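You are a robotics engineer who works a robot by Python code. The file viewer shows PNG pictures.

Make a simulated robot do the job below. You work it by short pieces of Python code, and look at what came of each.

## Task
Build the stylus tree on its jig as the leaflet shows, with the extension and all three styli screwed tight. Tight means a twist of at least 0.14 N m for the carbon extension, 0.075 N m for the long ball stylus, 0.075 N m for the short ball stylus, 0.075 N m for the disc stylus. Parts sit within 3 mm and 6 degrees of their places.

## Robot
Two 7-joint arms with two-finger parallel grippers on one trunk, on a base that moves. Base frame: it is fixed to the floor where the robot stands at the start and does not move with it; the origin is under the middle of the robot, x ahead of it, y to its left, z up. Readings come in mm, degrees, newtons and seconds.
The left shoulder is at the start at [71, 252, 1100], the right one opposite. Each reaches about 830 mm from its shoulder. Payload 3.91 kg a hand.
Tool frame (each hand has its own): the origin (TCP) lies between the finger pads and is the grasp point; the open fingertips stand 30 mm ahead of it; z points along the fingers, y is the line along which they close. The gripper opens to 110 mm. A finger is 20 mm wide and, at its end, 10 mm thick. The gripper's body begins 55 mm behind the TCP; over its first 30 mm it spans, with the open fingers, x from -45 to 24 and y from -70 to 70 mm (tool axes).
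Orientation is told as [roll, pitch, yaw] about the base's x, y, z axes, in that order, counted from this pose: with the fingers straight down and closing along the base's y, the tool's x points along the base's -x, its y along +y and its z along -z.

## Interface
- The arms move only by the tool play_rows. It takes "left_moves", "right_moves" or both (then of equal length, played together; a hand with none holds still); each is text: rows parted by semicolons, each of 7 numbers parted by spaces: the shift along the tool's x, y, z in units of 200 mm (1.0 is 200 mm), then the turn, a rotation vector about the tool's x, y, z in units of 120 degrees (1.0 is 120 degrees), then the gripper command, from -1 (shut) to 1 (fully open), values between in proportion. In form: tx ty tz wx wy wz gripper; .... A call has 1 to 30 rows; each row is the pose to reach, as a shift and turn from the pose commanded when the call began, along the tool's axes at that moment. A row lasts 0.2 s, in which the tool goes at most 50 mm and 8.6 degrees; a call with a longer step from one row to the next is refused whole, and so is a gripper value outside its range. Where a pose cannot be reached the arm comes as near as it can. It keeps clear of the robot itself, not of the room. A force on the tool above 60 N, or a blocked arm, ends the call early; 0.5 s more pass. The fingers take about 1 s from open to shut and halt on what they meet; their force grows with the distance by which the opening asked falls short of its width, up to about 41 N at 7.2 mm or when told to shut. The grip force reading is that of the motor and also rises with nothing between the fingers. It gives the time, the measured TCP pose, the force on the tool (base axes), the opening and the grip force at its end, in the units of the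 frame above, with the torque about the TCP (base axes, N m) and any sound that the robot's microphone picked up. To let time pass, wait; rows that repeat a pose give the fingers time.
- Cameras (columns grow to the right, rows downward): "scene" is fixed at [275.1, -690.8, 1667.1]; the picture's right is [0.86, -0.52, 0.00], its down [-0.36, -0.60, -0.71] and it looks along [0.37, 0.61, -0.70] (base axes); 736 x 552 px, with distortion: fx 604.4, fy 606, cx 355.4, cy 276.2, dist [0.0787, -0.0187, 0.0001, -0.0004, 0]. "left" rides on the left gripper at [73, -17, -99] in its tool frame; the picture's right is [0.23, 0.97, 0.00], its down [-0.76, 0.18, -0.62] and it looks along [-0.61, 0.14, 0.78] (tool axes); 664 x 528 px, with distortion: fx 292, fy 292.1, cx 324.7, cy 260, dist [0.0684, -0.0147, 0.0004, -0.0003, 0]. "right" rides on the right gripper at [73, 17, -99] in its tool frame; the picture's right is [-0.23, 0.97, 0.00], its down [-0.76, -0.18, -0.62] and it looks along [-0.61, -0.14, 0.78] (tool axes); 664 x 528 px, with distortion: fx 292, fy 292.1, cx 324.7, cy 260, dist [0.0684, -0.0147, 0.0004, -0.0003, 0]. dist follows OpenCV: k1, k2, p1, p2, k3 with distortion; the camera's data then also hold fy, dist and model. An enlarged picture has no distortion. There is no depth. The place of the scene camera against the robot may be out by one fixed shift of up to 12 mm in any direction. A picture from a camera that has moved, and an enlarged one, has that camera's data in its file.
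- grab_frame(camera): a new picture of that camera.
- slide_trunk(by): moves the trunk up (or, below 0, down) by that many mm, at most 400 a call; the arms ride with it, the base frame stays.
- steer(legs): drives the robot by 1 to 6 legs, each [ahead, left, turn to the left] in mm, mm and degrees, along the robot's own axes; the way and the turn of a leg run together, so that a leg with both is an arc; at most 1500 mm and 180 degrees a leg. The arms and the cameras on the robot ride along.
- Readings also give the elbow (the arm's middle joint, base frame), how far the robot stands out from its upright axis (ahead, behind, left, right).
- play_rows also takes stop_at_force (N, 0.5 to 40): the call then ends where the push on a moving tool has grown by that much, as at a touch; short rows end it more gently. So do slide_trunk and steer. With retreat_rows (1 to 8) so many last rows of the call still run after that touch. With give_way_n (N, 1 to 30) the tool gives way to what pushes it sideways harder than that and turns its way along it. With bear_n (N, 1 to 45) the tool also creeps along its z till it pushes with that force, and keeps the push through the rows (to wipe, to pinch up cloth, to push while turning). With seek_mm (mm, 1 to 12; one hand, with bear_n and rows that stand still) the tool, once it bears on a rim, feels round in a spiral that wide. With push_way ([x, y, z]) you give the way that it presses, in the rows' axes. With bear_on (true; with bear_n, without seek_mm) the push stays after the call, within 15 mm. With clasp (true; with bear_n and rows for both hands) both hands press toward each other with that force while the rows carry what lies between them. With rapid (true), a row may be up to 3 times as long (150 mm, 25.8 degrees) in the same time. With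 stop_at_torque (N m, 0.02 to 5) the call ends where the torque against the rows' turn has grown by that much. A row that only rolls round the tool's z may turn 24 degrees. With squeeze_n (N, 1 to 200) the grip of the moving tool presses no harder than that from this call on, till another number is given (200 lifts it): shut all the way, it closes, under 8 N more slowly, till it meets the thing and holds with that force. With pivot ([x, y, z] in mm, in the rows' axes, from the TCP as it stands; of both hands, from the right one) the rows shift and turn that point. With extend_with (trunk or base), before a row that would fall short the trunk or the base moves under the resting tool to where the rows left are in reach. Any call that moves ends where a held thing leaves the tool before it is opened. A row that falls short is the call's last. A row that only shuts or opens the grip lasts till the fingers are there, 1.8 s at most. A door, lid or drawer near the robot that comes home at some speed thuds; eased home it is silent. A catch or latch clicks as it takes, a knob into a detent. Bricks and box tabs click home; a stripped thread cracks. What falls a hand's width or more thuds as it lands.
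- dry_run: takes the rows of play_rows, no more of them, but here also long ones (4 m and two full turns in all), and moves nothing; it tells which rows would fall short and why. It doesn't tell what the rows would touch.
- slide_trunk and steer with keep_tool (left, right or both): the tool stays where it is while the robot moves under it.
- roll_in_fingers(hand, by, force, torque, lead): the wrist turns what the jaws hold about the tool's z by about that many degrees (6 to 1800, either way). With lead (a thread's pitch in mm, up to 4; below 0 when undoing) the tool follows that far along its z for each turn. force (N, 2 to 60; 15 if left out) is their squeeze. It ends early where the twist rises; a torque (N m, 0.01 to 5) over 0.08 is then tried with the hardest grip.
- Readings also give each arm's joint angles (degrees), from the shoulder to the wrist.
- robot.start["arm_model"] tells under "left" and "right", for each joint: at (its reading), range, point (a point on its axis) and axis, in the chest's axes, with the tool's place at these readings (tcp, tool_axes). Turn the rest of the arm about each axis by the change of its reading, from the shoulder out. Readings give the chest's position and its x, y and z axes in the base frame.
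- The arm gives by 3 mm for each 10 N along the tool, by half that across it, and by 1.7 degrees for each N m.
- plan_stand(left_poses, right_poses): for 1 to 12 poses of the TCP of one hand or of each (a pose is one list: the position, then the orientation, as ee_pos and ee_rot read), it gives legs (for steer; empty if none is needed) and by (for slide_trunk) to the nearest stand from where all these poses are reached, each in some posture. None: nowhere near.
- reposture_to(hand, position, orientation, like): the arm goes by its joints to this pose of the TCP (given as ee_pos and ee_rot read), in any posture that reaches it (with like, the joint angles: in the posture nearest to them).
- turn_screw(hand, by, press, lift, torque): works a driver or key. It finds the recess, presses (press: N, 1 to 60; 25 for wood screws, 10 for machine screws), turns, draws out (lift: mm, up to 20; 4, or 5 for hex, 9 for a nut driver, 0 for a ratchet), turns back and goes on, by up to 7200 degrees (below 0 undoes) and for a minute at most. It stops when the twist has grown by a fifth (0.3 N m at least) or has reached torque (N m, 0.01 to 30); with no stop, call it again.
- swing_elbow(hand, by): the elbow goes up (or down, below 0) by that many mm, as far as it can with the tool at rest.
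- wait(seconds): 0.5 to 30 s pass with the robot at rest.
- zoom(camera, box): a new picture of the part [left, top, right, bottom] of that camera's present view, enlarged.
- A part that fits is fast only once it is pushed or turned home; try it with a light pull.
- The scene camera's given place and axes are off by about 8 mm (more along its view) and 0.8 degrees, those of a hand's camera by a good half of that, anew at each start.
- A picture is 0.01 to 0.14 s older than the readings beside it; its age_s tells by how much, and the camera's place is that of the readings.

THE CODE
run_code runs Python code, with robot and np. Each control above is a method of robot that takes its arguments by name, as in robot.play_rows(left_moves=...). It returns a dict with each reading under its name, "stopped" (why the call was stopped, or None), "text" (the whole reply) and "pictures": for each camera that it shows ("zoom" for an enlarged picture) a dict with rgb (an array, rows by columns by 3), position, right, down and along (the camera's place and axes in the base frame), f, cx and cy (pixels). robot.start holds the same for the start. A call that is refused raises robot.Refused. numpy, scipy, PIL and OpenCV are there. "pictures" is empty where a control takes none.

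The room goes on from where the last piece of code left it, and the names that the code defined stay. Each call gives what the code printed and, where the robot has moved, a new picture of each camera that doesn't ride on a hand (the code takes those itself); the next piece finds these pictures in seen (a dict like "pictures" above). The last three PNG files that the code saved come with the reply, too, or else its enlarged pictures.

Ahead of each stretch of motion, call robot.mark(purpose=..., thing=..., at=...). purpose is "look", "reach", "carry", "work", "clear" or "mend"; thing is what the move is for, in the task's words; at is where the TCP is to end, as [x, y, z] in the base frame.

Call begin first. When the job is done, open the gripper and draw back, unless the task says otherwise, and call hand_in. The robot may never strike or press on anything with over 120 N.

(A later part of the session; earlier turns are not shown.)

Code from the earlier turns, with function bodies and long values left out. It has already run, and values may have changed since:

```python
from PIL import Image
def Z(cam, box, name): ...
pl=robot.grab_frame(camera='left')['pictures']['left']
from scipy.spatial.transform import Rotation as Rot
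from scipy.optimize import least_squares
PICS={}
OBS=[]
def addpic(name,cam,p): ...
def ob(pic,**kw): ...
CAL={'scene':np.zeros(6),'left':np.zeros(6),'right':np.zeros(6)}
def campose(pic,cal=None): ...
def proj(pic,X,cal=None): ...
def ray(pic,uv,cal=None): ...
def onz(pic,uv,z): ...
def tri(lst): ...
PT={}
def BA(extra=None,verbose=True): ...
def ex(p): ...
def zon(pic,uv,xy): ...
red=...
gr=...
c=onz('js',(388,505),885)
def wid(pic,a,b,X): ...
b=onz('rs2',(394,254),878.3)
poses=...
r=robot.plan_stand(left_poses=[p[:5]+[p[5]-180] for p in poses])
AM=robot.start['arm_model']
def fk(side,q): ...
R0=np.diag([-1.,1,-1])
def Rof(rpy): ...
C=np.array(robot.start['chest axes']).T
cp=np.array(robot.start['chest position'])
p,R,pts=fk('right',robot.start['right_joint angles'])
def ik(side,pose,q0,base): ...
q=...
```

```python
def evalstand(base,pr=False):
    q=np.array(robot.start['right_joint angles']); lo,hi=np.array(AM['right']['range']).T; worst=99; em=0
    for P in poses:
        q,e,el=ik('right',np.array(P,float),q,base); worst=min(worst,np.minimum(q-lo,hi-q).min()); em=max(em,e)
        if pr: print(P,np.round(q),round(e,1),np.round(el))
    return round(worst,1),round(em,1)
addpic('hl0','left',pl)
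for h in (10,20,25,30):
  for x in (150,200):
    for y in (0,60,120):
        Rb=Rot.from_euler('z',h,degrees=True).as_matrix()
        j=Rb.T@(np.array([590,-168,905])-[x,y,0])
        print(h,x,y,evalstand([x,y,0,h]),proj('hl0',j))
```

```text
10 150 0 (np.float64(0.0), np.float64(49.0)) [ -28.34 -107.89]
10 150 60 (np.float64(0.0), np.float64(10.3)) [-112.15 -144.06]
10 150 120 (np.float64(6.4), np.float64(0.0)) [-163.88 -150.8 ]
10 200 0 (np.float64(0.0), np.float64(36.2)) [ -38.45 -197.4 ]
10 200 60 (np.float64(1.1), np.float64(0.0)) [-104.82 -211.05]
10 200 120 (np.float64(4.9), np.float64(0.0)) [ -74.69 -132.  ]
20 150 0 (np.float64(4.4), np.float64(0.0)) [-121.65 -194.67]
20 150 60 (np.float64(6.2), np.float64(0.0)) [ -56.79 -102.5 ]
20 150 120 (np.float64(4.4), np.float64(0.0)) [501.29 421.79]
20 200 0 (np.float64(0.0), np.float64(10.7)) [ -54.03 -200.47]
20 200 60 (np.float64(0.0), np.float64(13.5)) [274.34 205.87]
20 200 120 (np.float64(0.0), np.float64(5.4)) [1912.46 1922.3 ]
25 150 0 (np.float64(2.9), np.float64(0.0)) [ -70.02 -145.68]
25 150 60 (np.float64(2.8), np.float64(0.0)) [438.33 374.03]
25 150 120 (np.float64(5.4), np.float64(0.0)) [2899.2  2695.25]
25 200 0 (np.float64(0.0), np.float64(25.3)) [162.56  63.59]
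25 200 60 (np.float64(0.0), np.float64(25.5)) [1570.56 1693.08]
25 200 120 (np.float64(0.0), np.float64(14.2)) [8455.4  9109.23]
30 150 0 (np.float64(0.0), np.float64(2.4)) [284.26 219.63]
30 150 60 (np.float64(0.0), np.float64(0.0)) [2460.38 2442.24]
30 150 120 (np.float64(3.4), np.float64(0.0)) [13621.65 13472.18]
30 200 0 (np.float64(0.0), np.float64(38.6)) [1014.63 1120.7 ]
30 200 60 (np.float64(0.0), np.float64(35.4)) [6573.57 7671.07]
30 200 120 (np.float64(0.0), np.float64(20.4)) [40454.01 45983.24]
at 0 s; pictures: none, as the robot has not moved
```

```python
def evalstand(base,q,pr=False,side='right',PP=None):
    lo,hi=np.array(AM[side]['range']).T; worst=99; em=0; q=np.array(q,float)
    for P in (PP or poses):
        q,e,el=ik(side,np.array(P,float),q,base); worst=min(worst,np.minimum(q-lo,hi-q).min()); em=max(em,e)
        if pr: print(P,np.round(q),round(e,1),np.round(el))
    return round(worst,1),round(em,1)
for b in ([130,0,0,0],[160,0,0,0],[160,30,0,7],[130,30,0,7]):
    print(b,evalstand(b,[100,60,-70,110,90,-90,-60],True))
    print('left kept',ik('left',np.array([484.5,64.4,1179.3,0,0,0]),np.array(robot.start['left_joint angles']),b))
print(evalstand([130,70,0,18],robot.start['right_joint angles'],True))
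print('left kept',ik('left',np.array([484.5,64.4,1179.3,0,0,0]),np.array(robot.start['left_joint angles']),[130,70,0,18]))
```

```text
[563, -396, 898, 0, 0, 110] [100.  76. -70. 116.  86. -93. -70.] 0.0 [ 307. -568. 1073.]
[590, -168, 918, 0, 0, 97] [ 109.   41.  -75.  114.   85. -100.  -25.] 0.0 [ 469. -447. 1056.]
[788, -91, 910, 0, 0, 97] [116.   7. -80.  48.  80. -94. -57.] 0.0 [ 534. -266. 1081.]
[788, -91, 1010, 0, 0, 97] [ 127.    5.  -82.   43.   89. -101.  -59.] 0.0 [ 532. -255. 1144.]
[743, -108, 945, 0, 0, 97] [120.  18. -83.  69.  88. -96. -46.] 0.0 [ 527. -326. 1103.]
[730, 1, 912, 0, 0, 97] [117.   3. -85.  59.  86. -93. -41.] 0.0 [ 535. -238. 1089.]
[730, 1, 1010, 0, 0, 97] [ 127.    1.  -83.   55.   92. -100.  -42.] 0.0 [ 531. -229. 1145.]
[792, -263, 912, 0, 0, 97] [118.  28. -86.  57.  87. -92. -68.] 0.0 [ 508. -384. 1094.]
[590, -168, 1040, 0, 0, 97] [ 133.   40.  -84.  110.  105. -100.  -26.] 0.0 [ 466. -444. 1168.]
[598, -235, 940, 0, 0, 97] [124.  51. -90. 114.  94. -92. -34.] 0.0 [ 431. -494. 1118.]
[130, 0, 0, 0] (np.float64(14.3), np.float64(0.0))
left kept (array([155.58,  24.21, -80.97, 106.07, -51.17, 101.68, -91.32]), np.float64(0.0001543756941638364), array([ 454.19,  360.79, 1288.75]))
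[563, -396, 898, 0, 0, 110] [ 99.  80. -70. 122.  87. -92. -69.] 0.0 [ 312. -576. 1081.]
[590, -168, 918, 0, 0, 97] [ 109.   43.  -75.  121.   86. -100.  -20.] 0.0 [ 492. -456. 1056.]
[788, -91, 910, 0, 0, 97] [114.  13. -80.  62.  81. -96. -49.] 0.0 [ 561. -299. 1075.]
[788, -91, 1010, 0, 0, 97] [ 126.   12.  -83.   58.   91. -101.  -50.] 0.0 [ 560. -291. 1143.]
[743, -108, 945, 0, 0, 97] [120.  22. -84.  79.  89. -96. -40.] 0.0 [ 551. -348. 1105.]
[730, 1, 912, 0, 0, 97] [118.   6. -86.  70.  87. -93. -34.] 0.0 [ 565. -260. 1090.]
[730, 1, 1010, 0, 0, 97] [ 127.    5.  -83.   66.   93. -100.  -35.] 0.0 [ 562. -252. 1145.]
[792, -263, 912, 0, 0, 97] [118.  34. -87.  69.  88. -92. -62.] 0.0 [ 523. -415. 1093.]
[590, -168, 1040, 0, 0, 97] [ 134.   42.  -83.  116.  107. -100.  -21.] 0.0 [ 490. -453. 1168.]
[598, -235, 940, 0, 0, 97] [124.  54. -89. 121.  94. -92. -30.] 0.0 [ 449. -505. 1116.]
[160, 0, 0, 0] (np.float64(14.3), np.float64(0.0))
left kept (array([155.51,  24.47, -77.62, 110.58, -49.07, 101.38, -85.93]), np.float64(0.00014311967837370886), array([ 482.91,  362.52, 1289.45]))
[563, -396, 898, 0, 0, 110] [ 99.  97. -73. 124.  90. -85. -76.] 0.0 [ 293. -544. 1113.]
[590, -168, 918, 0, 0, 97] [108.  59. -75. 129.  88. -98. -21.] 0.0 [ 487. -456. 1069.]
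[788, -91, 910, 0, 0, 97] [113.  30. -79.  76.  83. -96. -45.] 0.0 [ 578. -315. 1072.]
[788, -91, 1010, 0, 0, 97] [ 127.   29.  -84.   73.   93. -101.  -45.] 0.0 [ 578. -310. 1141.]
[743, -108, 945, 0, 0, 97] [121.  38. -86.  90.  91. -95. -37.] 0.0 [ 562. -357. 1108.]
[730, 1, 912, 0, 0, 97] [118.  23. -88.  84.  89. -92. -28.] 0.0 [ 590. -274. 1093.]
[730, 1, 1010, 0, 0, 97] [ 127.   22.  -83.   81.   95. -100.  -29.] 0.0 [ 588. -267. 1144.]
[792, -263, 912, 0, 0, 97] [119.  50. -88.  79.  89. -91. -61.] 0.0 [ 525. -417. 1096.]
[590, -168, 1040, 0, 0, 97] [ 138.   57.  -86.  124.  109. -100.  -22.] 0.0 [ 486. -451. 1165.]
[598, -235, 940, 0, 0, 97] [128.  71. -94. 127.  95. -92. -33.] 0.0 [ 435. -497. 1118.]
[160, 30, 0, 7] (np.float64(14.3), np.float64(0.0))
left kept (array([154.42,  12.29, -76.92, 101.68, -51.93, 100.68, -89.89]), np.float64(8.737077152035788e-05), array([ 461.37,  362.86, 1294.23]))
[563, -396, 898, 0, 0, 110] [ 99.  92. -72. 118.  89. -87. -76.] 0.0 [ 291. -541. 1103.]
[590, -168, 918, 0, 0, 97] [108.  57. -74. 122.  87. -98. -25.] 0.0 [ 466. -447. 1064.]
[788, -91, 910, 0, 0, 97] [114.  26. -79.  66.  82. -96. -51.] 0.0 [ 555. -292. 1074.]
[788, -91, 1010, 0, 0, 97] [ 127.   25.  -84.   63.   92. -101.  -52.] 0.0 [ 555. -285. 1142.]
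[743, -108, 945, 0, 0, 97] [121.  34. -85.  82.  90. -95. -43.] 0.0 [ 540. -339. 1107.]
[730, 1, 912, 0, 0, 97] [118.  20. -87.  76.  88. -92. -34.] 0.0 [ 562. -258. 1092.]
[730, 1, 1010, 0, 0, 97] [ 127.   19.  -84.   73.   94. -100.  -35.] 0.0 [ 560. -251. 1144.]
[792, -263, 912, 0, 0, 97] [119.  45. -88.  68.  89. -91. -66.] 0.0 [ 512. -393. 1096.]
[590, -168, 1040, 0, 0, 97] [ 137.   55.  -87.  117.  107. -100.  -26.] 0.0 [ 464. -442. 1166.]
[598, -235, 940, 0, 0, 97] [128.  67. -94. 121.  95. -91. -37.] 0.0 [ 420. -487. 1120.]
[130, 30, 0, 7] (np.float64(14.2), np.float64(0.0))
left kept (array([154.54,  11.68, -80.06,  96.68, -53.45, 100.89, -95.32]), np.float64(7.97748681901943e-05), array([ 432.75,  359.14, 1293.76]))
[563, -396, 898, 0, 0, 110] [ -31.   63.   70.  118.   82. -102.  -89.] 0.0 [ 270. -475. 1029.]
[590, -168, 918, 0, 0, 97] [-38.  97.  68. 132.  92. -88. -30.] 0.0 [ 441. -438. 1116.]
[788, -91, 910, 0, 0, 97] [-49. 129.  72.  84.  98. -82. -47.] 0.0 [ 568. -305. 1138.]
[788, -91, 1010, 0, 0, 97] [-40. 131.  75.  81. 103. -93. -49.] 0.0 [ 563. -301. 1177.]
[743, -108, 945, 0, 0, 97] [-43. 122.  73.  97.  99. -86. -42.] 0.0 [ 543. -342. 1150.]
[730, 1, 912, 0, 0, 97] [-51. 136.  78.  95.  96. -83. -30.] 0.0 [ 585. -270. 1134.]
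[730, 1, 1010, 0, 0, 97] [-45. 136.  86.  92. 101. -95. -31.] 0.0 [ 581. -267. 1165.]
[792, -263, 912, 0, 0, 97] [-51. 112.  78.  80.  94. -87. -68.] 0.0 [ 509. -386. 1117.]
[590, -168, 1040, 0, 0, 97] [ -22.  101.   74.  127.  109. -103.  -30.] 0.0 [ 448. -430. 1151.]
[598, -235, 940, 0, 0, 97] [-29.  87.  66. 128.  93. -96. -44.] 0.0 [ 392. -462. 1094.]
(np.float64(10.5), np.float64(0.0))
left kept (array([ 155.05,   -6.5 ,  -78.25,   81.02,  -55.83,  100.99, -103.38]), np.float64(0.00013316835416600823), array([ 391.21,  348.87, 1294.26]))
at 0 s; pictures: none, as the robot has not moved
```

```python
def show(r,keys=('t','stopped','right_ee_pos','right_ee_rot','right_force','right_wrist_torque','right_width','right_grasp_force','right_joint angles')):
    print({k:r.get(k) for k in keys})
robot.mark(purpose='reach',thing='blue plate of the stylus tree',at=[466,-294,1190])
r=robot.steer(legs=[[150,0,0]],keep_tool='left'); print(r['text'])
```

```text
t: 2.6
left_ee_pos: [481.2, 63.5, 1180.4]
left_ee_rot: [0.0, 0.1, 0.0]
left_force: [0.0, 0.5, 0.6]
left_wrist_torque: [0.03, 0.0, -0.03]
left_width: 110.0
left_grasp_force: 0.0
left_joint angles: [144.4, 20.8, -70.5, 99.8, -60.3, 111.7, -91.0]
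left_elbow: [450.8, 341.5, 1240.4]
right_ee_pos: [407.8, -293.7, 1191.0]
right_ee_rot: [0.0, -0.1, 0.0]
right_force: [0.1, -0.6, 0.2]
right_wrist_torque: [-0.01, -0.01, -0.03]
right_width: 110.1
right_grasp_force: 0.1
right_joint angles: [32.4, 130.7, 34.3, 119.6, 143.0, -94.8, 44.1]
right_elbow: [175.3, -494.1, 1330.9]
trunk travel left (down, up): [-364.0, 150.0]
robot x, y, heading: [90.5, 1.1, 0.1]
stands out: [450.0, 303.0, 412.0, 574.0]
chest position: [145.2, -0.6, 1109.4]
chest axes: [[0.8681, -0.0002, -0.4963], [0.0002, 1.0, 0.0], [0.4963, -0.0001, 0.8681]]
cut short: leg 1
at 3 s; pictures: scene
```

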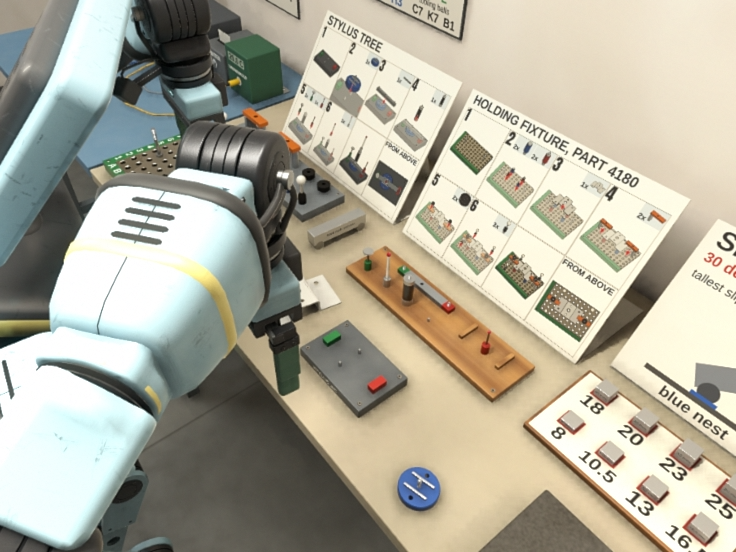

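```python
print(r['stopped'], [k for k in r.keys()])
STATE=r
def G(cam,name,save=True):
    p=robot.grab_frame(camera=cam)['pictures'][cam]; addpic(name,cam,p)
    if save: Image.fromarray(p['rgb']).save(name+'.png')
    return p
def ZA(cam,X,half,name,save=True,marks=False):
    G(cam,'_tmp',False); u,v=proj('_tmp',X); H,W=PICS['_tmp']['rgb'].shape[:2]
    hv=half*H/W; u=np.clip(u,half,W-half); v=np.clip(v,hv,H-hv)
    p=robot.zoom(camera=cam,box=[int(u-half),int(v-hv),int(u+half),int(v+hv)])['pictures']['zoom']; addpic(name,cam,p)
    if save: Image.fromarray(p['rgb']).save(name+'.png')
    H,W=p['rgb'].shape[:2]
    print(name,'f',p['f'],{n:tuple(np.round(proj(name,x),1).tolist()) for n,x in PT.items() if 0<proj(name,x)[0]<W and 0<proj(name,x)[1]<H})
ZA('right',[563,-396,880],40,'p1')
ZA('right',[590,-175,890],65,'j1')
G('right','g1');
```

```text
None ['stopped', 'text', 't', 'left_ee_pos', 'left_ee_rot', 'left_force', 'left_wrist_torque', 'left_width', 'left_grasp_force', 'left_joint angles', 'left_elbow', 'right_ee_pos', 'right_ee_rot', 'right_force', 'right_wrist_torque', 'right_width', 'right_grasp_force', 'right_joint angles', 'right_elbow', 'trunk travel left (down, up)', 'robot x, y, heading', 'stands out', 'chest position', 'chest axes', 'cut short', 'pictures']
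p1 f 2436.0 {'hF': (393.9, 334.0), 'hN': (267.6, 187.7), 'r1a': (372.2, 192.5), 'r1b': (227.9, 278.0), 'r2a': (434.5, 266.5), 'r2b': (291.9, 349.2)}
j1 f 1495.4 {'pinF': (374.7, 320.5), 'pinN': (357.4, 211.3), 'sFG': (570.6, 301.3), 'sFR': (145.5, 423.9), 'sNG': (555.4, 70.6), 'sNR': (87.7, 220.7)}
at 3 s; pictures: p1.png, j1.png, g1.png
```

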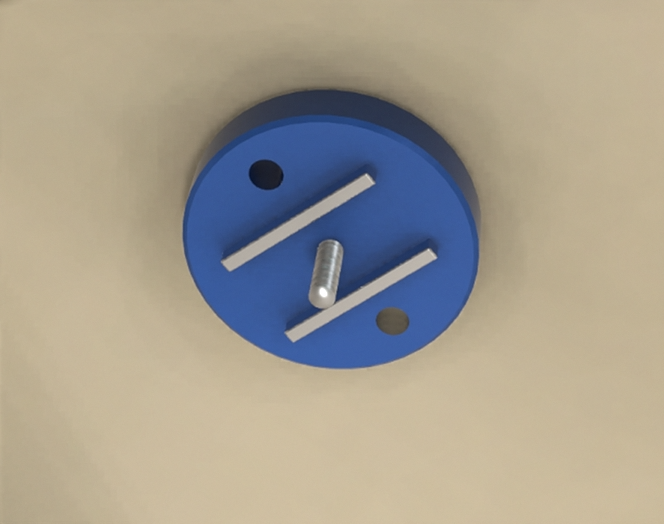

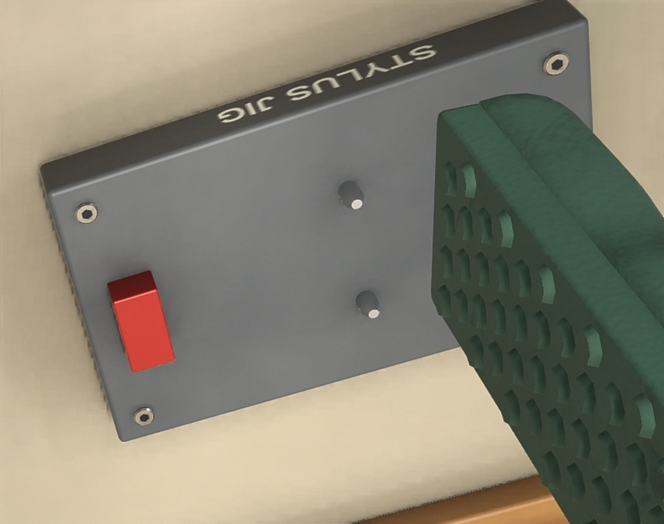

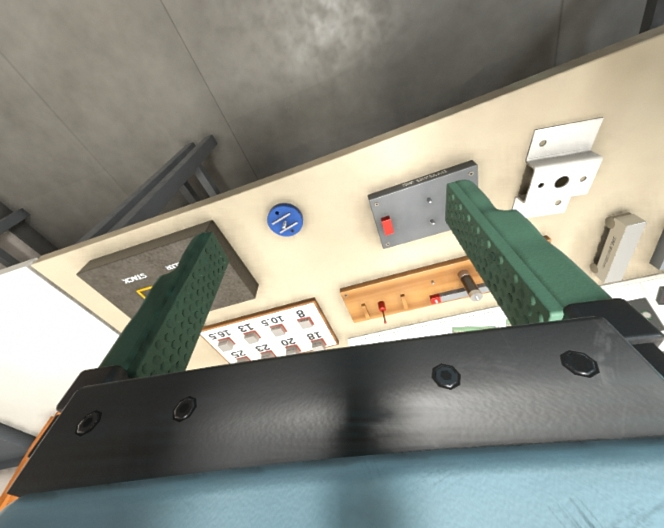

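```python
ob('p1',hN=(266,174.5),hF=(392.5,321),r1a=(370.5,178.5),r1b=(226.5,265.5),r2a=(433,253),r2b=(291,336.5))
ob('j1',sNG=(556,63.5),sNR=(86.5,213.5),sFR=(143.5,416),pinN=(356.5,203),pinF=(373.5,313))
robot.mark(purpose='reach',thing='blue plate of the stylus tree',at=[463,-294,1191])
r=robot.steer(legs=[[55,0,0]]); print(r['text']); STATE=r
ZA('right',[563,-396,880],40,'p2')
ZA('right',[590,-175,890],70,'j2')
ZA('left',[590,-175,890],90,'jl2')
```

```text
t: 4.2
left_ee_pos: [533.1, 63.1, 1180.3]
left_ee_rot: [0.0, 0.1, 0.0]
left_force: [0.3, 0.2, -0.4]
left_wrist_torque: [0.01, 0.0, -0.03]
left_width: 110.0
left_grasp_force: 0.1
left_joint angles: [144.4, 20.8, -70.5, 99.8, -60.3, 111.7, -91.0]
left_elbow: [502.1, 342.5, 1243.2]
right_ee_pos: [459.1, -295.1, 1189.5]
right_ee_rot: [0.0, -0.2, 0.0]
right_force: [-0.2, 0.8, -0.5]
right_wrist_torque: [0.02, -0.02, 0.0]
right_width: 110.1
right_grasp_force: 0.1
right_joint angles: [32.4, 130.7, 34.3, 119.6, 143.0, -94.8, 44.1]
right_elbow: [229.5, -494.8, 1331.9]
trunk travel left (down, up): [-364.0, 150.0]
robot x, y, heading: [147.0, 0.2, -0.1]
stands out: [449.0, 303.0, 412.0, 574.0]
chest position: [196.5, 0.8, 1109.9]
chest axes: [[0.8684, -0.0003, -0.4959], [0.0003, 1.0, 0.0], [0.4959, -0.0001, 0.8684]]
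p2 f 2440.8 {'hF': (402.5, 343.1), 'hN': (262.7, 174.1), 'r1a': (374.8, 177.3), 'r1b': (221.7, 276.1), 'r2a': (443.8, 263.2), 'r2b': (292.7, 358.4)}
j2 f 1383.0 {'pinF': (374.5, 319.8), 'pinN': (357.4, 202.1), 'sFG': (569.6, 302.3), 'sFR': (146.9, 433.2), 'sNG': (556.6, 52.9), 'sNR': (87.9, 215.8)}
jl2 f 1105.6 {'pinF': (363.8, 335.0), 'pinN': (323.5, 195.5), 'sFG': (572.6, 408.9), 'sFR': (166.4, 368.9), 'sNG': (521.1, 137.7), 'sNR': (53.1, 85.3)}
at 4 s; pictures: scene, p2.png, j2.png, jl2.png
```

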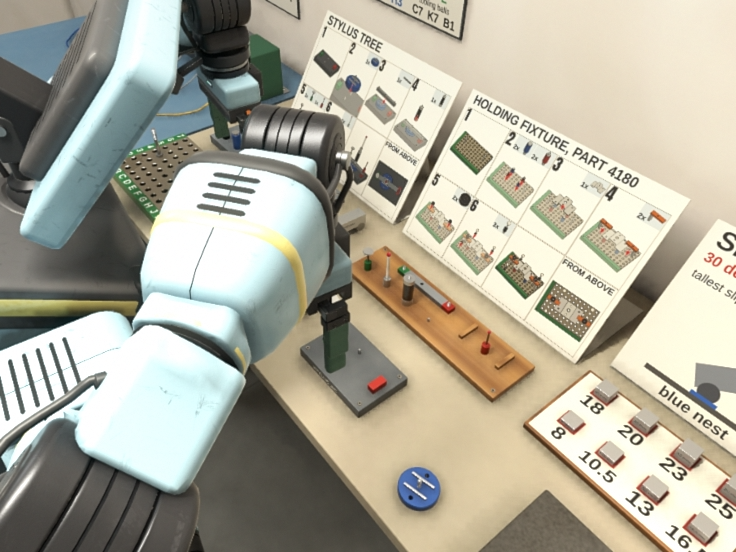

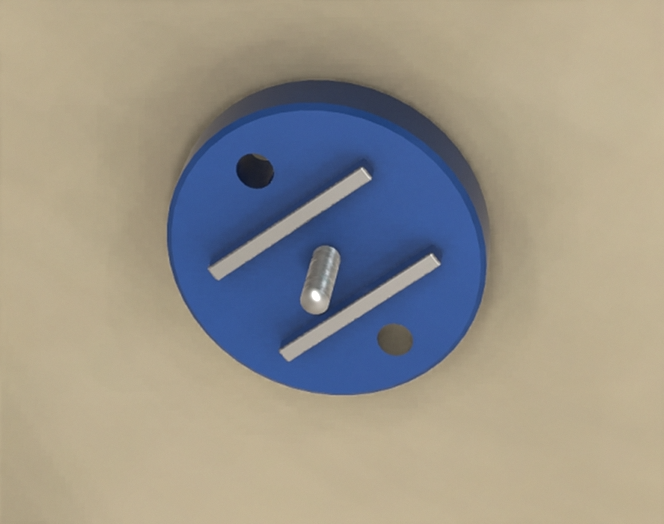

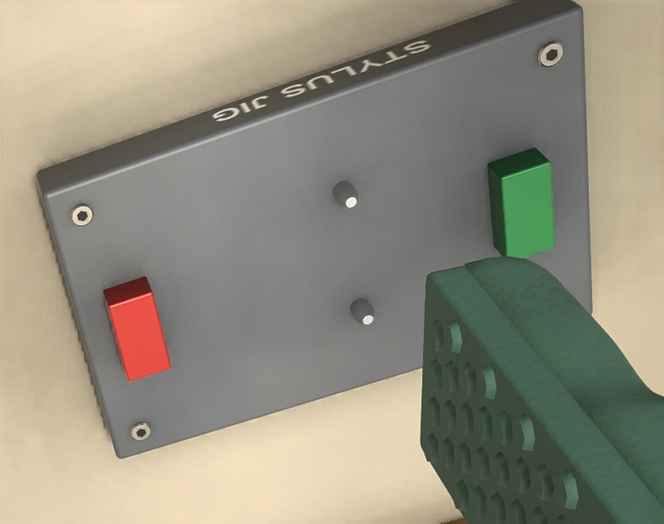

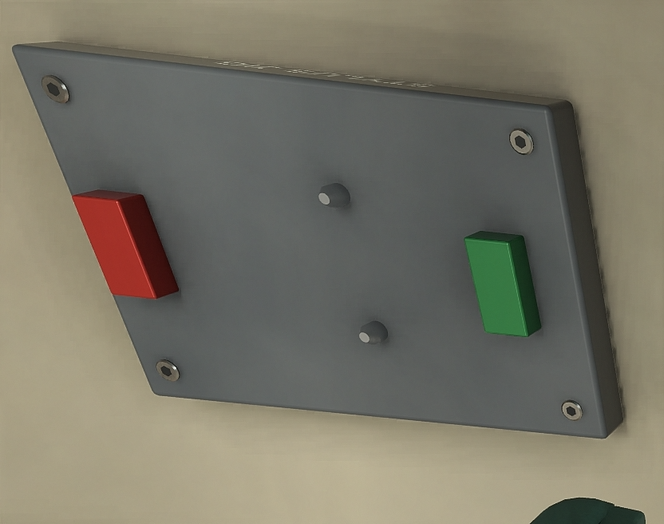

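```python
ob('p2',hN=(255,171),hF=(395,340),r1a=(367,174),r1b=(213,274),r2a=(435.5,259),r2b=(285,355.5))
ob('j2',sNG=(550.5,54.5),sNR=(82,215),sFR=(140.5,431.5),pinN=(351,202),pinF=(368,319))
ob('jl2',sNG=(521.5,141.5),sNR=(54.5,89.5),sFR=(167.5,370.5),sFG=(571.5,410),pinN=(323.5,199),pinF=(364.5,338))
robot.mark(purpose='reach',thing='blue plate of the stylus tree',at=[563,-397,975])
r=robot.reposture_to(hand='right',position=[563,-397,975],orientation=[0,0,110.3],like=[112,78,-76,120,96,-92,-69]); print(r['text']); STATE=r
ZA('right',[563,-396,880],75,'p3')
G('right','g3');
```

```text
t: 8.1
left_ee_pos: [535.2, 64.4, 1182.6]
left_ee_rot: [0.0, 0.1, 0.0]
left_force: [0.5, 0.1, 0.1]
left_wrist_torque: [0.0, -0.02, 0.03]
left_width: 110.0
left_grasp_force: 0.1
left_joint angles: [144.6, 20.7, -70.4, 99.7, -60.3, 111.8, -91.0]
left_elbow: [503.2, 343.9, 1242.3]
right_ee_pos: [563.6, -397.8, 974.2]
right_ee_rot: [-0.1, 0.1, 110.1]
right_force: [1.0, 0.7, 0.3]
right_wrist_torque: [0.0, 0.01, 0.02]
right_width: 110.1
right_grasp_force: 0.0
right_joint angles: [111.8, 77.2, -68.9, 118.0, 94.6, -102.5, -69.3]
right_elbow: [314.6, -569.4, 1095.3]
trunk travel left (down, up): [-364.0, 150.0]
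robot x, y, heading: [147.2, 0.2, -0.1]
stands out: [488.0, 303.0, 411.0, 641.0]
chest position: [198.4, 0.7, 1109.8]
chest axes: [[0.8674, -0.0003, -0.4976], [0.0003, 1.0, 0.0], [0.4976, -0.0002, 0.8674]]
p3 f 1299.2 {'hF': (207.1, 279.3), 'hN': (458.4, 223.7), 'r1a': (412.8, 350.2), 'r1b': (371.9, 132.0), 'r2a': (292.9, 375.1), 'r2b': (237.6, 162.4)}
at 8 s; pictures: scene, p3.png, g3.png
```

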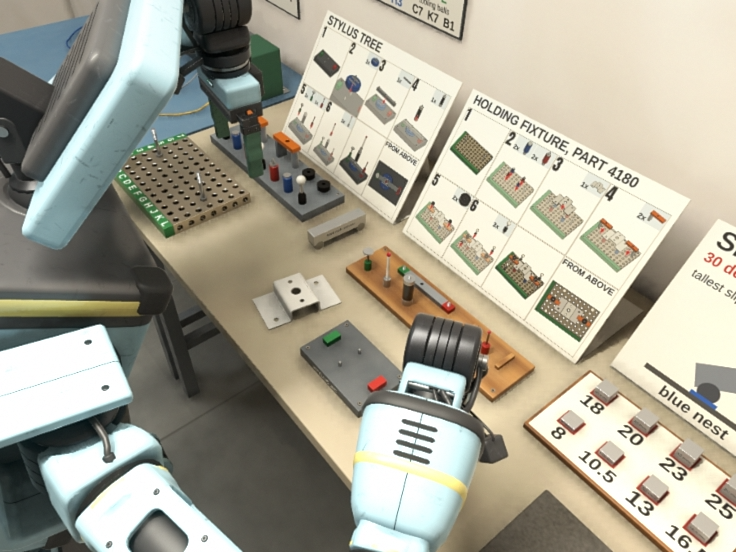

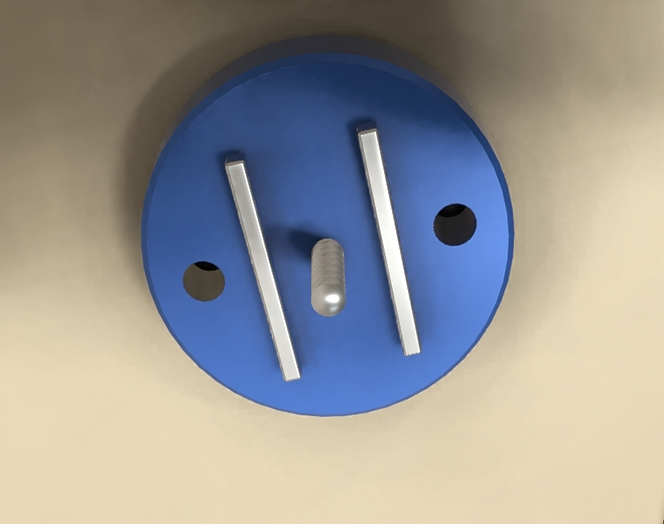

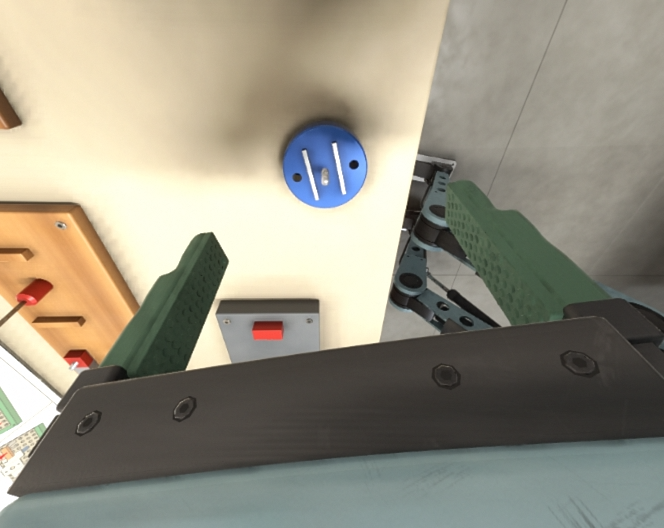

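```python
def ZB(cam,box,name):
    p=robot.zoom(camera=cam,box=box)['pictures']['zoom']; addpic(name,cam,p); Image.fromarray(p['rgb']).save(name+'.png')
    H,W=p['rgb'].shape[:2]
    print(name,'f',p['f'],{n:tuple(np.round(proj(name,x),1).tolist()) for n,x in PT.items() if 0<proj(name,x)[0]<W and 0<proj(name,x)[1]<H})
ob('p3',hF=(203.5,281.5),hN=(455,224.5),r1a=(411.5,353),r1b=(367.5,131),r2a=(291.5,378),r2b=(234.5,163))
ZB('right',[175,220,335,347],'f3a')
ZB('right',[410,165,520,253],'f3b')
ZB('right',[0,195,230,385],'f3c')
def toolpose(r,side='right'): return np.array(r[side+'_ee_pos']),Rof(r[side+'_ee_rot'])
tp,tR=toolpose(STATE)
for n,s in (('f3a',-1),('f3b',1)):
    print(n,[proj(n,tp+tR@np.array([x,s*55.05,30])) for x in (-10,10)])
```

```text
f3a f 1209.8 {'sFR': (215.2, 415.7), 'sNR': (552.5, 416.8)}
f3b f 1758.0 {}
f3c f 817.6 {'bR': (218.3, 464.7), 'peg': (350.5, 445.7), 'sFR': (620.8, 349.0), 'wNR': (189.1, 82.3)}
f3a [array([236.25, 138.15]), array([170.22,  13.51])]
f3b [array([177.27, 295.99]), array([180.97,  74.18])]
at 8 s; pictures: f3a.png, f3b.png, f3c.png
```

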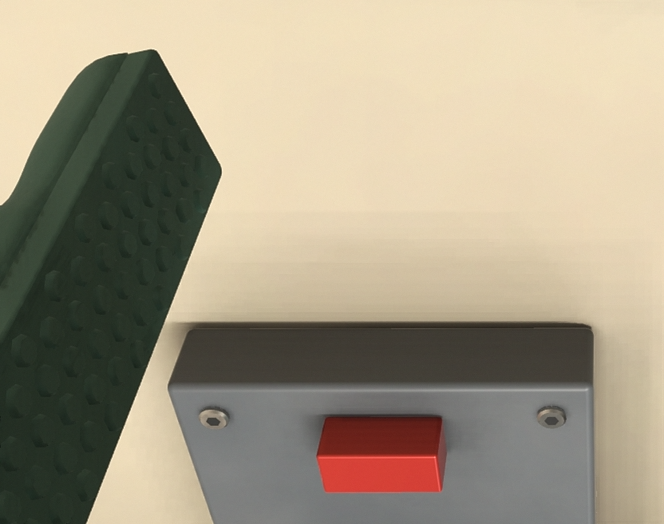

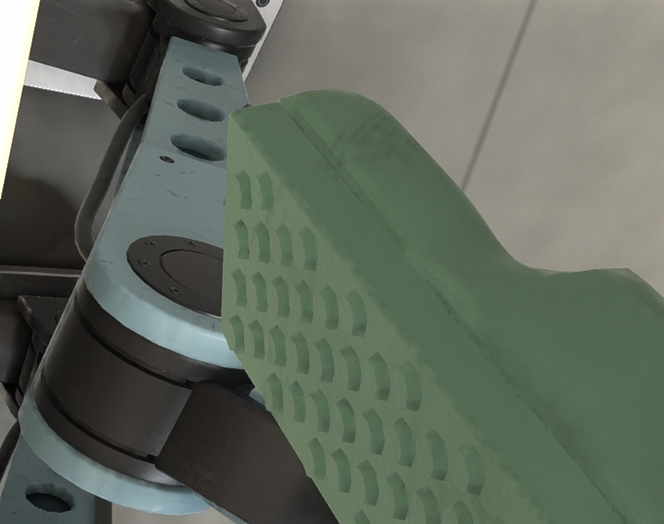

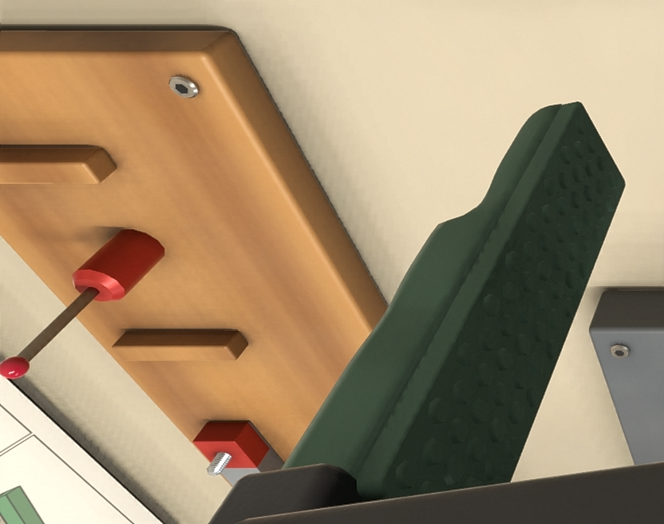

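```python
ob('f3a',sFR=(213.5,419.5),sNR=(551.5,418))
ob('f3c',wNR=(184,87),sFR=(620,351),sball=(13.5,367.5),bR=(213,470))
STN={}
def stkey(pic): 
    P=PICS[pic]; return (P['cam'],)+tuple(np.round(P['pos'],1).tolist())
def campose(pic,cal=None):
    P=PICS[pic]; cal=cal or {**CAL,**STN}; c=cal[P['cam']]
    o=P['pos']+P['R']@c[:3]; R=P['R']@Rot.from_rotvec(np.radians(c[3:])).as_matrix()
    s=cal.get(stkey(pic))
    if s is not None: o=o+s[:3]; R=Rot.from_rotvec(np.radians(s[3:])).as_matrix()@R
    return o,R
def BA(extra=None,verbose=True,only=None):
    names=sorted({o[1] for o in OBS})
    names=[n for n in names if len({tuple(np.round(PICS[o[0]]['pos']/5)) for o in OBS if o[1]==n})>1]
    X0=np.array([PT[n] if n in PT else tri([(o[0],o[2]) for o in OBS if o[1]==n]) for n in names])
    obs=[o for o in OBS if o[1] in names]
    st=sorted({stkey(o[0]) for o in obs if PICS[o[0]]['cam']!='scene'})
    cams=['scene','left','right']+st; N=6*len(cams)
    bypic={}
    for pic,n,uv in obs: bypic.setdefault(pic,[]).append((names.index(n),uv))
    bypic={k:([a for a,b in v],np.array([b for a,b in v])) for k,v in bypic.items()}
    def un(x): return {c:x[6*i:6*i+6] for i,c in enumerate(cams)}, x[N:].reshape(-1,3)
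    def res(x):
        cal,X=un(x); r=[]
        for pic,(ii,uv) in bypic.items():
            r.append(((proj(pic,X[ii],cal)-uv)/np.hypot(0.6,PICS[pic]['f']*0.0003)).ravel())
        r.append(cal['scene']/np.array([7,7,9,.5,.5,.5]))
        for c in ('left','right'): r.append(cal[c]/np.array([2.6,2.6,3.5,.3,.3,.3]))
        for s in st: r.append(cal[s]/np.array([.8,.8,.8,.06,.06,.06]))
        if extra: r.append(extra(dict(zip(names,X)),cal))
        return np.concatenate(r)
    al={**CAL,**STN}
    s=least_squares(res,np.r_[np.concatenate([al.get(c,np.zeros(6)) for c in cams]),X0.ravel()],method='lm')
    cal,X=un(s.x)
    for k,v in cal.items(): (CAL if k in CAL else STN)[k]=v.copy()
    PT.update(dict(zip(names,X)))
    sd=np.sqrt(np.diag(np.linalg.inv(s.jac.T@s.jac)))
    print('cost',s.cost,len(s.fun)-len(s.x))
    if verbose:
        for i,c in enumerate(cams): print(c,cal[c],sd[6*i:6*i+6] if i<3 else '')
    for i,n in enumerate(names):
        if (only is None and verbose) or (only and n in only): print(n,X[i],sd[N+3*i:N+3+3*i],[ (o[0],round(float(np.linalg.norm(proj(o[0],X[i])-o[2])),1)) for o in obs if o[1]==n])
def ex(p,cal):
    return np.array([(p['sNG'][2]-p['sFR'][2])/.1,(p['sFG'][2]-p['sFR'][2])/.1,(p['sNR'][2]-p['sFR'][2])/.1,(p['pinN'][2]-p['pinF'][2])/.1,(p['wFL'][2]-p['wNR'][2])/.1,(p['bG'][2]-p['bR'][2])/.1,(p['hN'][2]-p['hF'][2])/.1])
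BA(ex)
# camera in tool frame (nominal)
P=PICS['f3a']; CT=tR.T@(P['pos']-tp); CR=tR.T@P['R']; print(CT,CR)
def toolray(pic,uv):
    o,d=ray(pic,uv); _,R=campose(pic); dc=R.T@d; c=CAL['right']
    return CT+CR@c[:3], CR@Rot.from_rotvec(np.radians(c[3:])).as_matrix()@dc
def toolon(pic,uv,ax,val):
    o,d=toolray(pic,uv); return o+d*(val-o[ax])/d[ax]
for uv in [(156,49),(223,173),(87,523),(10,335)]: print(toolon('f3a',uv,1,-55.05))
for uv in [(229,110),(223,335),(332,523),(600,523)]: print(toolon('f3b',uv,1,55.05))
```

```text
cost 25.884046673747083 127
scene [-0.63 -1.91  9.69  0.36  0.42 -0.37] [2.51 2.59 2.89 0.12 0.16 0.15]
left [ 0.41  3.18  0.86  0.34 -0.31  0.11] [1.53 1.76 2.02 0.14 0.16 0.15]
right [-2.   -2.29 -0.52 -0.33  0.48  0.04] [0.88 1.61 1.82 0.09 0.13 0.14]
('left', 410.8, 47.1, 1279.3) [ 0.61 -0.   -0.09 -0.    0.   -0.  ] 
('left', 461.2, 46.5, 1278.4) [-0.36  0.1   0.25 -0.01  0.01 -0.01] 
('right', 242.7, -277.0, 1289.6) [-0.32 -0.42 -1.1  -0.02  0.02 -0.02] 
('right', 333.6, -277.7, 1288.4) [ 0.73 -0.49  0.57 -0.03 -0.05  0.01] 
('right', 387.3, -279.0, 1288.5) [-0.66  0.73  0.52  0.02  0.01  0.06] 
('right', 572.5, -471.8, 1073.8) [-0.04  0.01 -0.11 -0.01  0.04 -0.04] 
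bG [781.2  -43.4  896.39] [1.53 1.38 2.62] [('rs', 0.9), ('rl', 0.3), ('rr', 0.1)]
bH [787.04 -91.03 889.47] [1.5  1.28 2.67] [('rs', 0.7), ('rl', 0.3)]
bR [ 795.71 -158.33  896.37] [1.39 1.21 2.62] [('rs', 0.4), ('rr', 1.1), ('f3c', 0.3)]
disc [729.43   0.94 923.61] [1.47 1.41 2.57] [('rs', 1.0), ('rl', 0.3)]
ext [ 743.07 -108.37  946.74] [1.28 1.16 2.5 ] [('rs', 0.1), ('rl', 0.0)]
hF [ 582.21 -388.7   877.58] [0.76 0.79 2.63] [('ps', 0.7), ('pr', 0.5), ('p1', 0.4), ('p2', 0.1), ('p3', 0.4)]
hN [ 544.72 -402.66  877.56] [0.73 0.79 2.63] [('ps', 0.6), ('pr', 0.1), ('p1', 0.2), ('p2', 0.3), ('p3', 0.3)]
lball [736.32 -53.76 954.61] [1.36 1.26 2.49] [('rs', 0.1), ('rl', 0.0)]
peg [ 750.1  -162.87  886.76] [1.36 1.16 2.71] [('rs', 0.7), ('rr', 0.8), ('rs2', 0.8)]
pinF [ 609.58 -165.52  894.68] [0.83 0.82 2.56] [('js', 0.2), ('jl', 0.3), ('jr', 0.1), ('rr', 0.4), ('j1', 0.0), ('j2', 0.3), ('jl2', 0.4)]
pinN [ 569.95 -170.58  894.69] [0.75 0.77 2.56] [('js', 0.4), ('jl', 0.1), ('jr', 0.3), ('j1', 0.5), ('j2', 0.2), ('jl2', 0.5)]
r1a [ 548.22 -382.53  881.17] [0.7  0.75 2.61] [('ps', 1.4), ('pr', 0.6), ('p1', 0.5), ('p2', 0.4), ('p3', 0.2)]
r1b [ 560.36 -415.7   880.98] [0.76 0.83 2.64] [('ps', 1.9), ('pr', 0.5), ('p1', 0.4), ('p2', 0.7), ('p3', 0.3)]
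r2a [ 566.76 -375.63  881.06] [0.72 0.76 2.61] [('ps', 1.2), ('pr', 0.3), ('p1', 0.1), ('p2', 0.6), ('p3', 0.3)]
r2b [ 578.96 -408.7   880.98] [0.78 0.83 2.64] [('ps', 0.5), ('pr', 0.3), ('p1', 0.6), ('p2', 0.3), ('p3', 0.5)]
sFG [ 621.7  -103.69  886.85] [0.96 0.98 2.57] [('js', 0.4), ('jr', 0.5), ('rs', 1.1), ('rr', 0.2), ('jl2', 0.4)]
sFR [ 638.87 -237.29  886.81] [0.83 0.77 2.57] [('js', 0.1), ('jl', 0.8), ('jr', 0.5), ('rr', 0.3), ('j1', 0.5), ('j2', 0.4), ('jl2', 0.4), ('f3a', 0.5), ('f3c', 0.4)]
sNG [ 542.62 -113.67  886.81] [0.81 0.89 2.57] [('js', 0.6), ('jl', 0.5), ('j1', 0.4), ('j2', 0.6), ('jl2', 0.4)]
sNR [ 559.64 -247.37  886.78] [0.67 0.67 2.57] [('js', 0.4), ('jl', 0.5), ('jr', 0.5), ('j1', 0.6), ('j2', 0.1), ('jl2', 0.2), ('f3a', 0.6)]
sball [ 789.22 -263.59  929.27] [1.51 1.26 2.59] [('rs2', 0.2), ('f3c', 0.0)]
wFL [786.62  28.27 880.55] [1.72 1.6  2.67] [('rs', 0.1), ('rl', 0.1)]
wNR [ 751.18 -328.56  880.55] [1.22 1.04 2.67] [('rr', 0.2), ('rs2', 0.8), ('f3c', 0.2)]
[ 72.73  16.9  -99.5 ] [[-0.22 -0.76 -0.61]
 [ 0.97 -0.17 -0.14]
 [ 0.   -0.62  0.78]]
[  8.99 -55.05  23.29]
[-10.42 -55.05  23.  ]
[-10.52 -55.05 -29.71]
[  8.55 -55.05 -22.78]
[11.26 55.05 20.04]
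[-7.64 55.05 19.47]
[-8.46 55.05 -3.61]
[ 14.77  55.05 -33.13]
at 8 s; pictures: none, as the robot has not moved
```

```python
CMD=[np.array([563,-397,975.]),Rof([0,0,110.3])]; GR=1.0
def gw(w): return float(np.clip(w/55.-1,-1,1))
def rows_from(poses,grips):
    p0,Rc=CMD; out=[]
    for (p,R),g in zip(poses,grips):
        t=Rc.T@(p-p0)/200; w=np.degrees(Rot.from_matrix(Rc.T@R).as_rotvec())/120
        out.append(' '.join('%.6f'%v for v in [*t,*w,g]))
    return '; '.join(out)
def path(wps,yaw=None,step=35,n=None,blend=0,rot_win=(0,1),R1=None):
    P=np.array([CMD[0]]+[np.array(w,float) for w in wps])
    if blend and len(P)>2:
        Q=[P[0]]
        for i in range(1,len(P)-1):
            a=P[i-1]-P[i]; b=P[i+1]-P[i]; la,lb=np.linalg.norm(a),np.linalg.norm(b)
            A=P[i]+a/la*min(blend,la/2); B=P[i]+b/lb*min(blend,lb/2)
            Q+=[(1-t)**2*A+2*t*(1-t)*P[i]+t*t*B for t in np.linspace(0,1,9)]
        P=np.array(Q+[P[-1]])
    s=np.r_[0,np.cumsum(np.linalg.norm(np.diff(P,axis=0),axis=1))]
    if R1 is None: R1=CMD[1] if yaw is None else Rof([0,0,yaw])
    rv=Rot.from_matrix(CMD[1].T@R1).as_rotvec()
    if n is None: n=int(max(2,np.ceil(1.5*s[-1]/step),np.ceil(1.5*np.degrees(np.linalg.norm(rv))/8.3/(rot_win[1]-rot_win[0]))))
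    u=np.arange(1,n+1)/n; u=3*u**2-2*u**3
    return [(np.array([np.interp(x*s[-1],s,P[:,k]) for k in range(3)]),CMD[1]@Rot.from_rotvec(rv*np.clip((x-rot_win[0])/(rot_win[1]-rot_win[0]),0,1)).as_matrix()) for x in u]
LOG=[]
def play(ps,grip=None,dry=False,**kw):
    global GR,STATE
    g=GR if grip is None else grip
    gs=list(g) if np.ndim(g) else [g]*len(ps)
    txt=rows_from(ps,gs)
    if dry: print(robot.dry_run(right_moves=txt)['text']); return
    r=robot.play_rows(right_moves=txt,**kw); STATE=r; GR=gs[-1]
    CMD[0],CMD[1]=ps[-1][0].copy(),ps[-1][1].copy()
    show(r); extra=[l for l in r['text'].split('\n') if not l.startswith(('t:','left_','right_','trunk','robot x','stands','chest'))]
    print('cmd',CMD[0],extra); LOG.append((CMD[0].copy(),r['right_ee_pos'],r['right_joint angles']))
    return r
robot.mark(purpose='reach',thing='blue plate of the stylus tree',at=[563.4,-395.5,899])
play(path([[563.4,-395.5,902]]),gw(74),stop_at_force=None) if False else play(path([[563.4,-395.5,904]],step=28),gw(74))
ZB('right',[215,140,455,330],'p4')
```

```text
{'t': 9.3, 'stopped': None, 'right_ee_pos': [564.3, -394.4, 905.2], 'right_ee_rot': [0.0, 0.1, 110.2], 'right_force': [-0.1, -0.5, -0.2], 'right_wrist_torque': [-0.02, 0.0, 0.0], 'right_width': 74.0, 'right_grasp_force': 0.1, 'right_joint angles': [103.5, 78.1, -72.5, 119.3, 87.7, -92.9, -69.6]}
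cmd [ 563.4 -395.5  904. ] ["right joints allow a turn about the tool's z of: [240.0, -100.0]"]
p4 f 811.7 {'hF': (203.7, 240.0), 'hN': (420.3, 195.9), 'r1a': (381.1, 297.0), 'r1b': (345.7, 125.2), 'r2a': (279.3, 315.7), 'r2b': (227.8, 151.3)}
at 9 s; pictures: scene, p4.png
```

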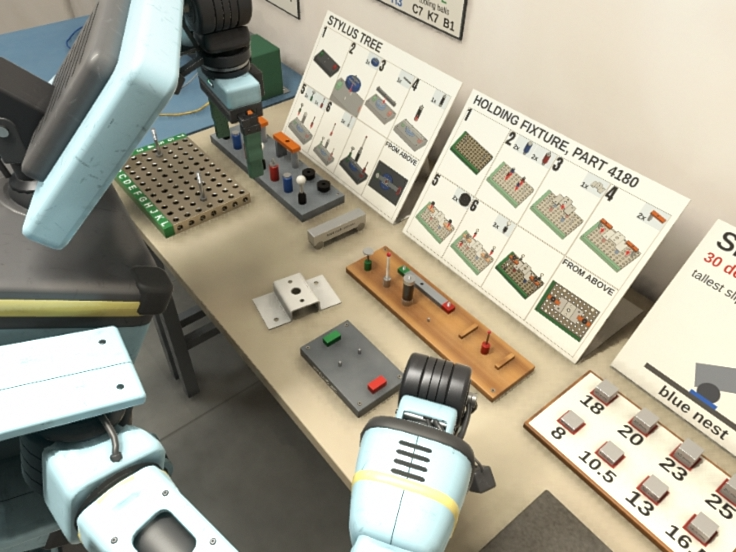

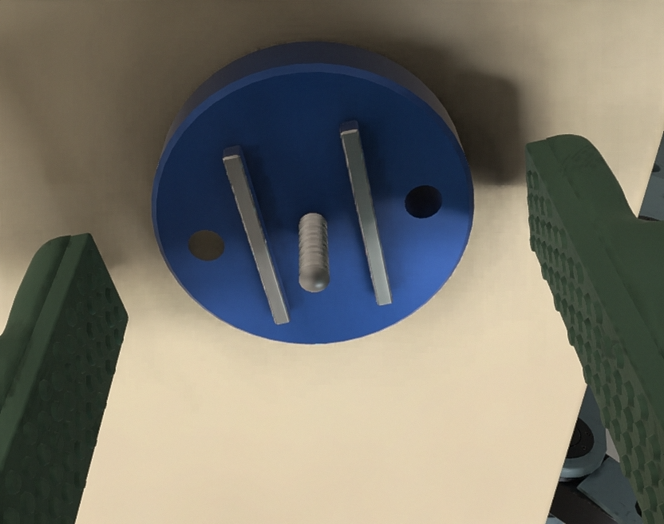

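```python
ob('p4',hF=(206,245),hN=(423.5,201.5),r1a=(384,303),r1b=(349.5,131.5),r2a=(282,322),r2b=(231.5,157))
BA(ex,False,['hF','hN','pinN','pinF']); print(CAL['right'],STN[stkey('p4')])
for uv in [(156,49),(223,173)]: print(toolon('f3a',uv,1,-55.05))
for uv in [(229,110),(223,335)]: print(toolon('f3b',uv,1,55.05))
for uv in [(90,233),(129,317)]: print(toolon('p4',uv,1,-37))
for uv in [(527,143),(530,246)]: print(toolon('p4',uv,1,37))
def intool(pic,X):
    o,R=campose(pic); q=(np.asarray(X)-o)@R; c=CAL['right']
    return CT+CR@c[:3]+q@(CR@Rot.from_rotvec(np.radians(c[3:])).as_matrix()).T
print(intool('p4',PT['hF']),intool('p4',PT['hN']))
P=PICS['p4'];tp,tR=toolpose(STATE); print(tR.T@(P['pos']-tp))
```

```text
cost 27.794202468093108 139
hF [ 581.84 -388.47  878.39] [0.65 0.67 2.45] [('ps', 0.6), ('pr', 0.5), ('p1', 0.4), ('p2', 0.1), ('p3', 0.7), ('p4', 0.4)]
hN [ 544.41 -402.37  878.38] [0.63 0.66 2.45] [('ps', 0.6), ('pr', 0.2), ('p1', 0.3), ('p2', 0.3), ('p3', 0.1), ('p4', 0.1)]
pinF [ 609.14 -165.71  895.48] [0.72 0.71 2.4 ] [('js', 0.2), ('jl', 0.3), ('jr', 0.1), ('rr', 0.4), ('j1', 0.0), ('j2', 0.3), ('jl2', 0.4)]
pinN [ 569.59 -170.76  895.49] [0.65 0.66 2.4 ] [('js', 0.4), ('jl', 0.1), ('jr', 0.3), ('j1', 0.5), ('j2', 0.2), ('jl2', 0.5)]
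[-1.94 -2.1  -0.44 -0.32  0.48  0.04] [ 0.31 -0.22 -0.44 -0.01 -0.01  0.02]
[  8.78 -55.05  23.28]
[-10.63 -55.05  22.99]
[11.11 55.05 19.93]
[-7.78 55.05 19.37]
[  8.99 -37.    22.82]
[-10.35 -37.    23.12]
[13.69 37.   14.87]
[-6.83 37.   17.19]
[ -0.28 -19.    26.67] [-0.02 20.93 26.74]
[ 73.16  17.69 -99.77]
at 9 s; pictures: none, as the robot has not moved
```

```python
CT=CT-np.array([0,0.95,0])
robot.mark(purpose='reach',thing='blue plate of the stylus tree',at=[563.4,-395.5,890])
r=play(path([[563.4,-395.5,890]],n=6),stop_at_force=3)
if r['stopped'] is None:
    r=play([tuple(CMD)],-1,squeeze_n=25)
ZB('right',[215,140,455,330],'p5')
```

```text
{'t': 10.8, 'stopped': None, 'right_ee_pos': [563.9, -395.7, 889.0], 'right_ee_rot': [0.0, 0.1, 110.1], 'right_force': [0.7, -0.7, 2.0], 'right_wrist_torque': [-0.04, 0.07, 0.02], 'right_width': 74.0, 'right_grasp_force': 0.0, 'right_joint angles': [101.7, 78.2, -73.3, 119.3, 86.2, -90.9, -69.8]}
cmd [ 563.4 -395.5  890. ] ["right joints allow a turn about the tool's z of: [240.0, -100.0]"]
{'t': 12.0, 'stopped': None, 'right_ee_pos': [563.9, -395.6, 889.1], 'right_ee_rot': [0.0, 0.2, 110.1], 'right_force': [-0.7, -0.8, -0.7], 'right_wrist_torque': [-0.01, -0.02, -0.03], 'right_width': 56.8, 'right_grasp_force': 23.0, 'right_joint angles': [101.7, 78.2, -73.3, 119.3, 86.1, -90.9, -69.7]}
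cmd [ 563.4 -395.5  890. ] ["right joints allow a turn about the tool's z of: [240.0, -100.0]"]
p5 f 811.7 {'hF': (192.9, 305.3), 'hN': (427.9, 260.3), 'r1a': (385.1, 365.7), 'r1b': (347.2, 189.6), 'r2a': (275.2, 384.7), 'r2b': (218.4, 216.3)}
at 12 s; pictures: scene, p5.png
```

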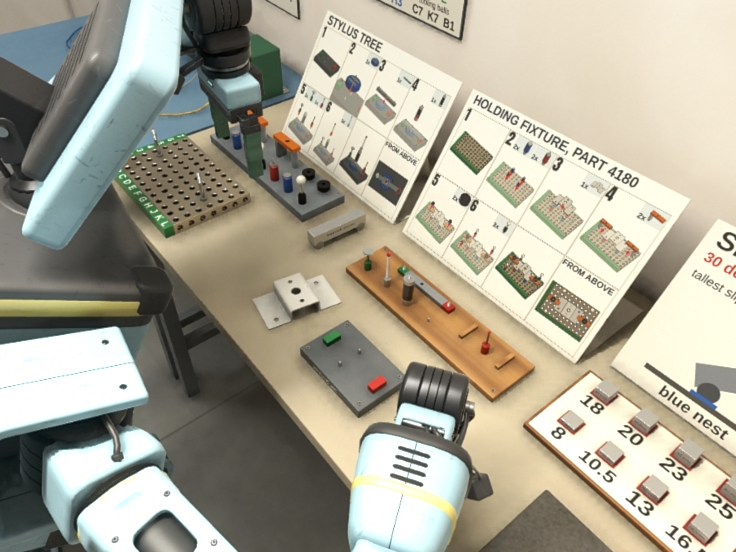

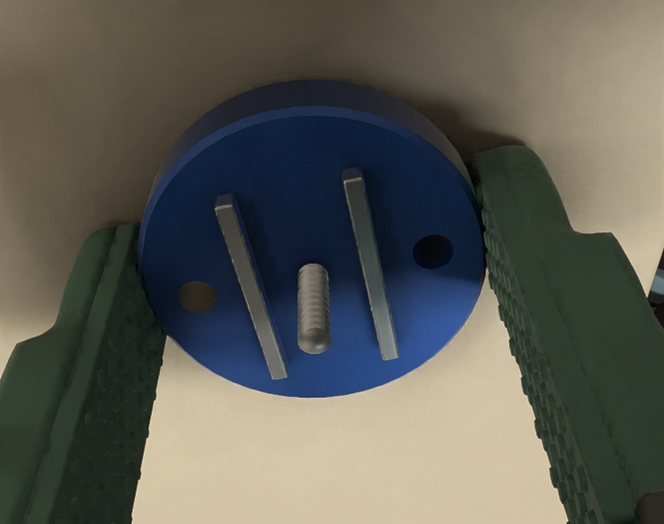

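```python
def pair_tool(pic,a,b,L):
    zs=np.linspace(-60,80,1401); d=[np.linalg.norm(toolon(pic,a,2,z)-toolon(pic,b,2,z)) for z in (zs[0],zs[-1])]
    z=np.interp(L,d,[zs[0],zs[-1]]); return toolon(pic,a,2,z),toolon(pic,b,2,z)
print(pair_tool('p5',(197.5,296.5),(433,251.5),39.95))
robot.mark(purpose='carry',thing='blue plate onto the pins of the jig',at=[589.4,-168.2,930])
ps_=path([[563.4,-395.5,955],[589.4,-168.2,960],[589.4,-168.2,930]],yaw=97.3,blend=35,step=35)
play(ps_,dry=True)
r=play(ps_)
ZB('right',[170,20,470,330],'j5')
ZA('left',[590,-175,900],90,'jl5')
```

```text
(array([ -0.9 , -20.31,  11.92]), array([-0.68, 19.63, 11.92]))
every row is in reach
{'t': 13.8, 'stopped': 'stopped in row 7 (right hand): the held thing left the tool; the commanded pose is now the measured one', 'right_ee_pos': [571.2, -313.0, 956.2], 'right_ee_rot': [-0.1, 0.4, 104.6], 'right_force': [-0.5, -0.7, 0.1], 'right_wrist_torque': [0.0, 0.0, 0.02], 'right_width': 28.9, 'right_grasp_force': 0.0, 'right_joint angles': [111.3, 65.8, -71.1, 122.0, 92.7, -101.4, -48.6]}
cmd [ 589.4 -168.2  930. ] ["right joints allow a turn about the tool's z of: [220.0, -120.0]", 'stopped in row 7 (right hand): the held thing left the tool; the commanded pose is now the measured one']
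j5 f 507.7 {'r1a': (433.2, 33.2), 'r2a': (364.5, 61.1), 'sFR': (183.2, 433.9), 'sNR': (364.1, 419.6)}
jl5 f 1106.2 {'pinF': (376.9, 330.5), 'pinN': (336.3, 190.7), 'sFG': (584.9, 404.1), 'sFR': (179.4, 363.8), 'sNG': (534.3, 133.7), 'sNR': (66.1, 80.4)}
at 14 s; pictures: scene, j5.png, jl5.png
```

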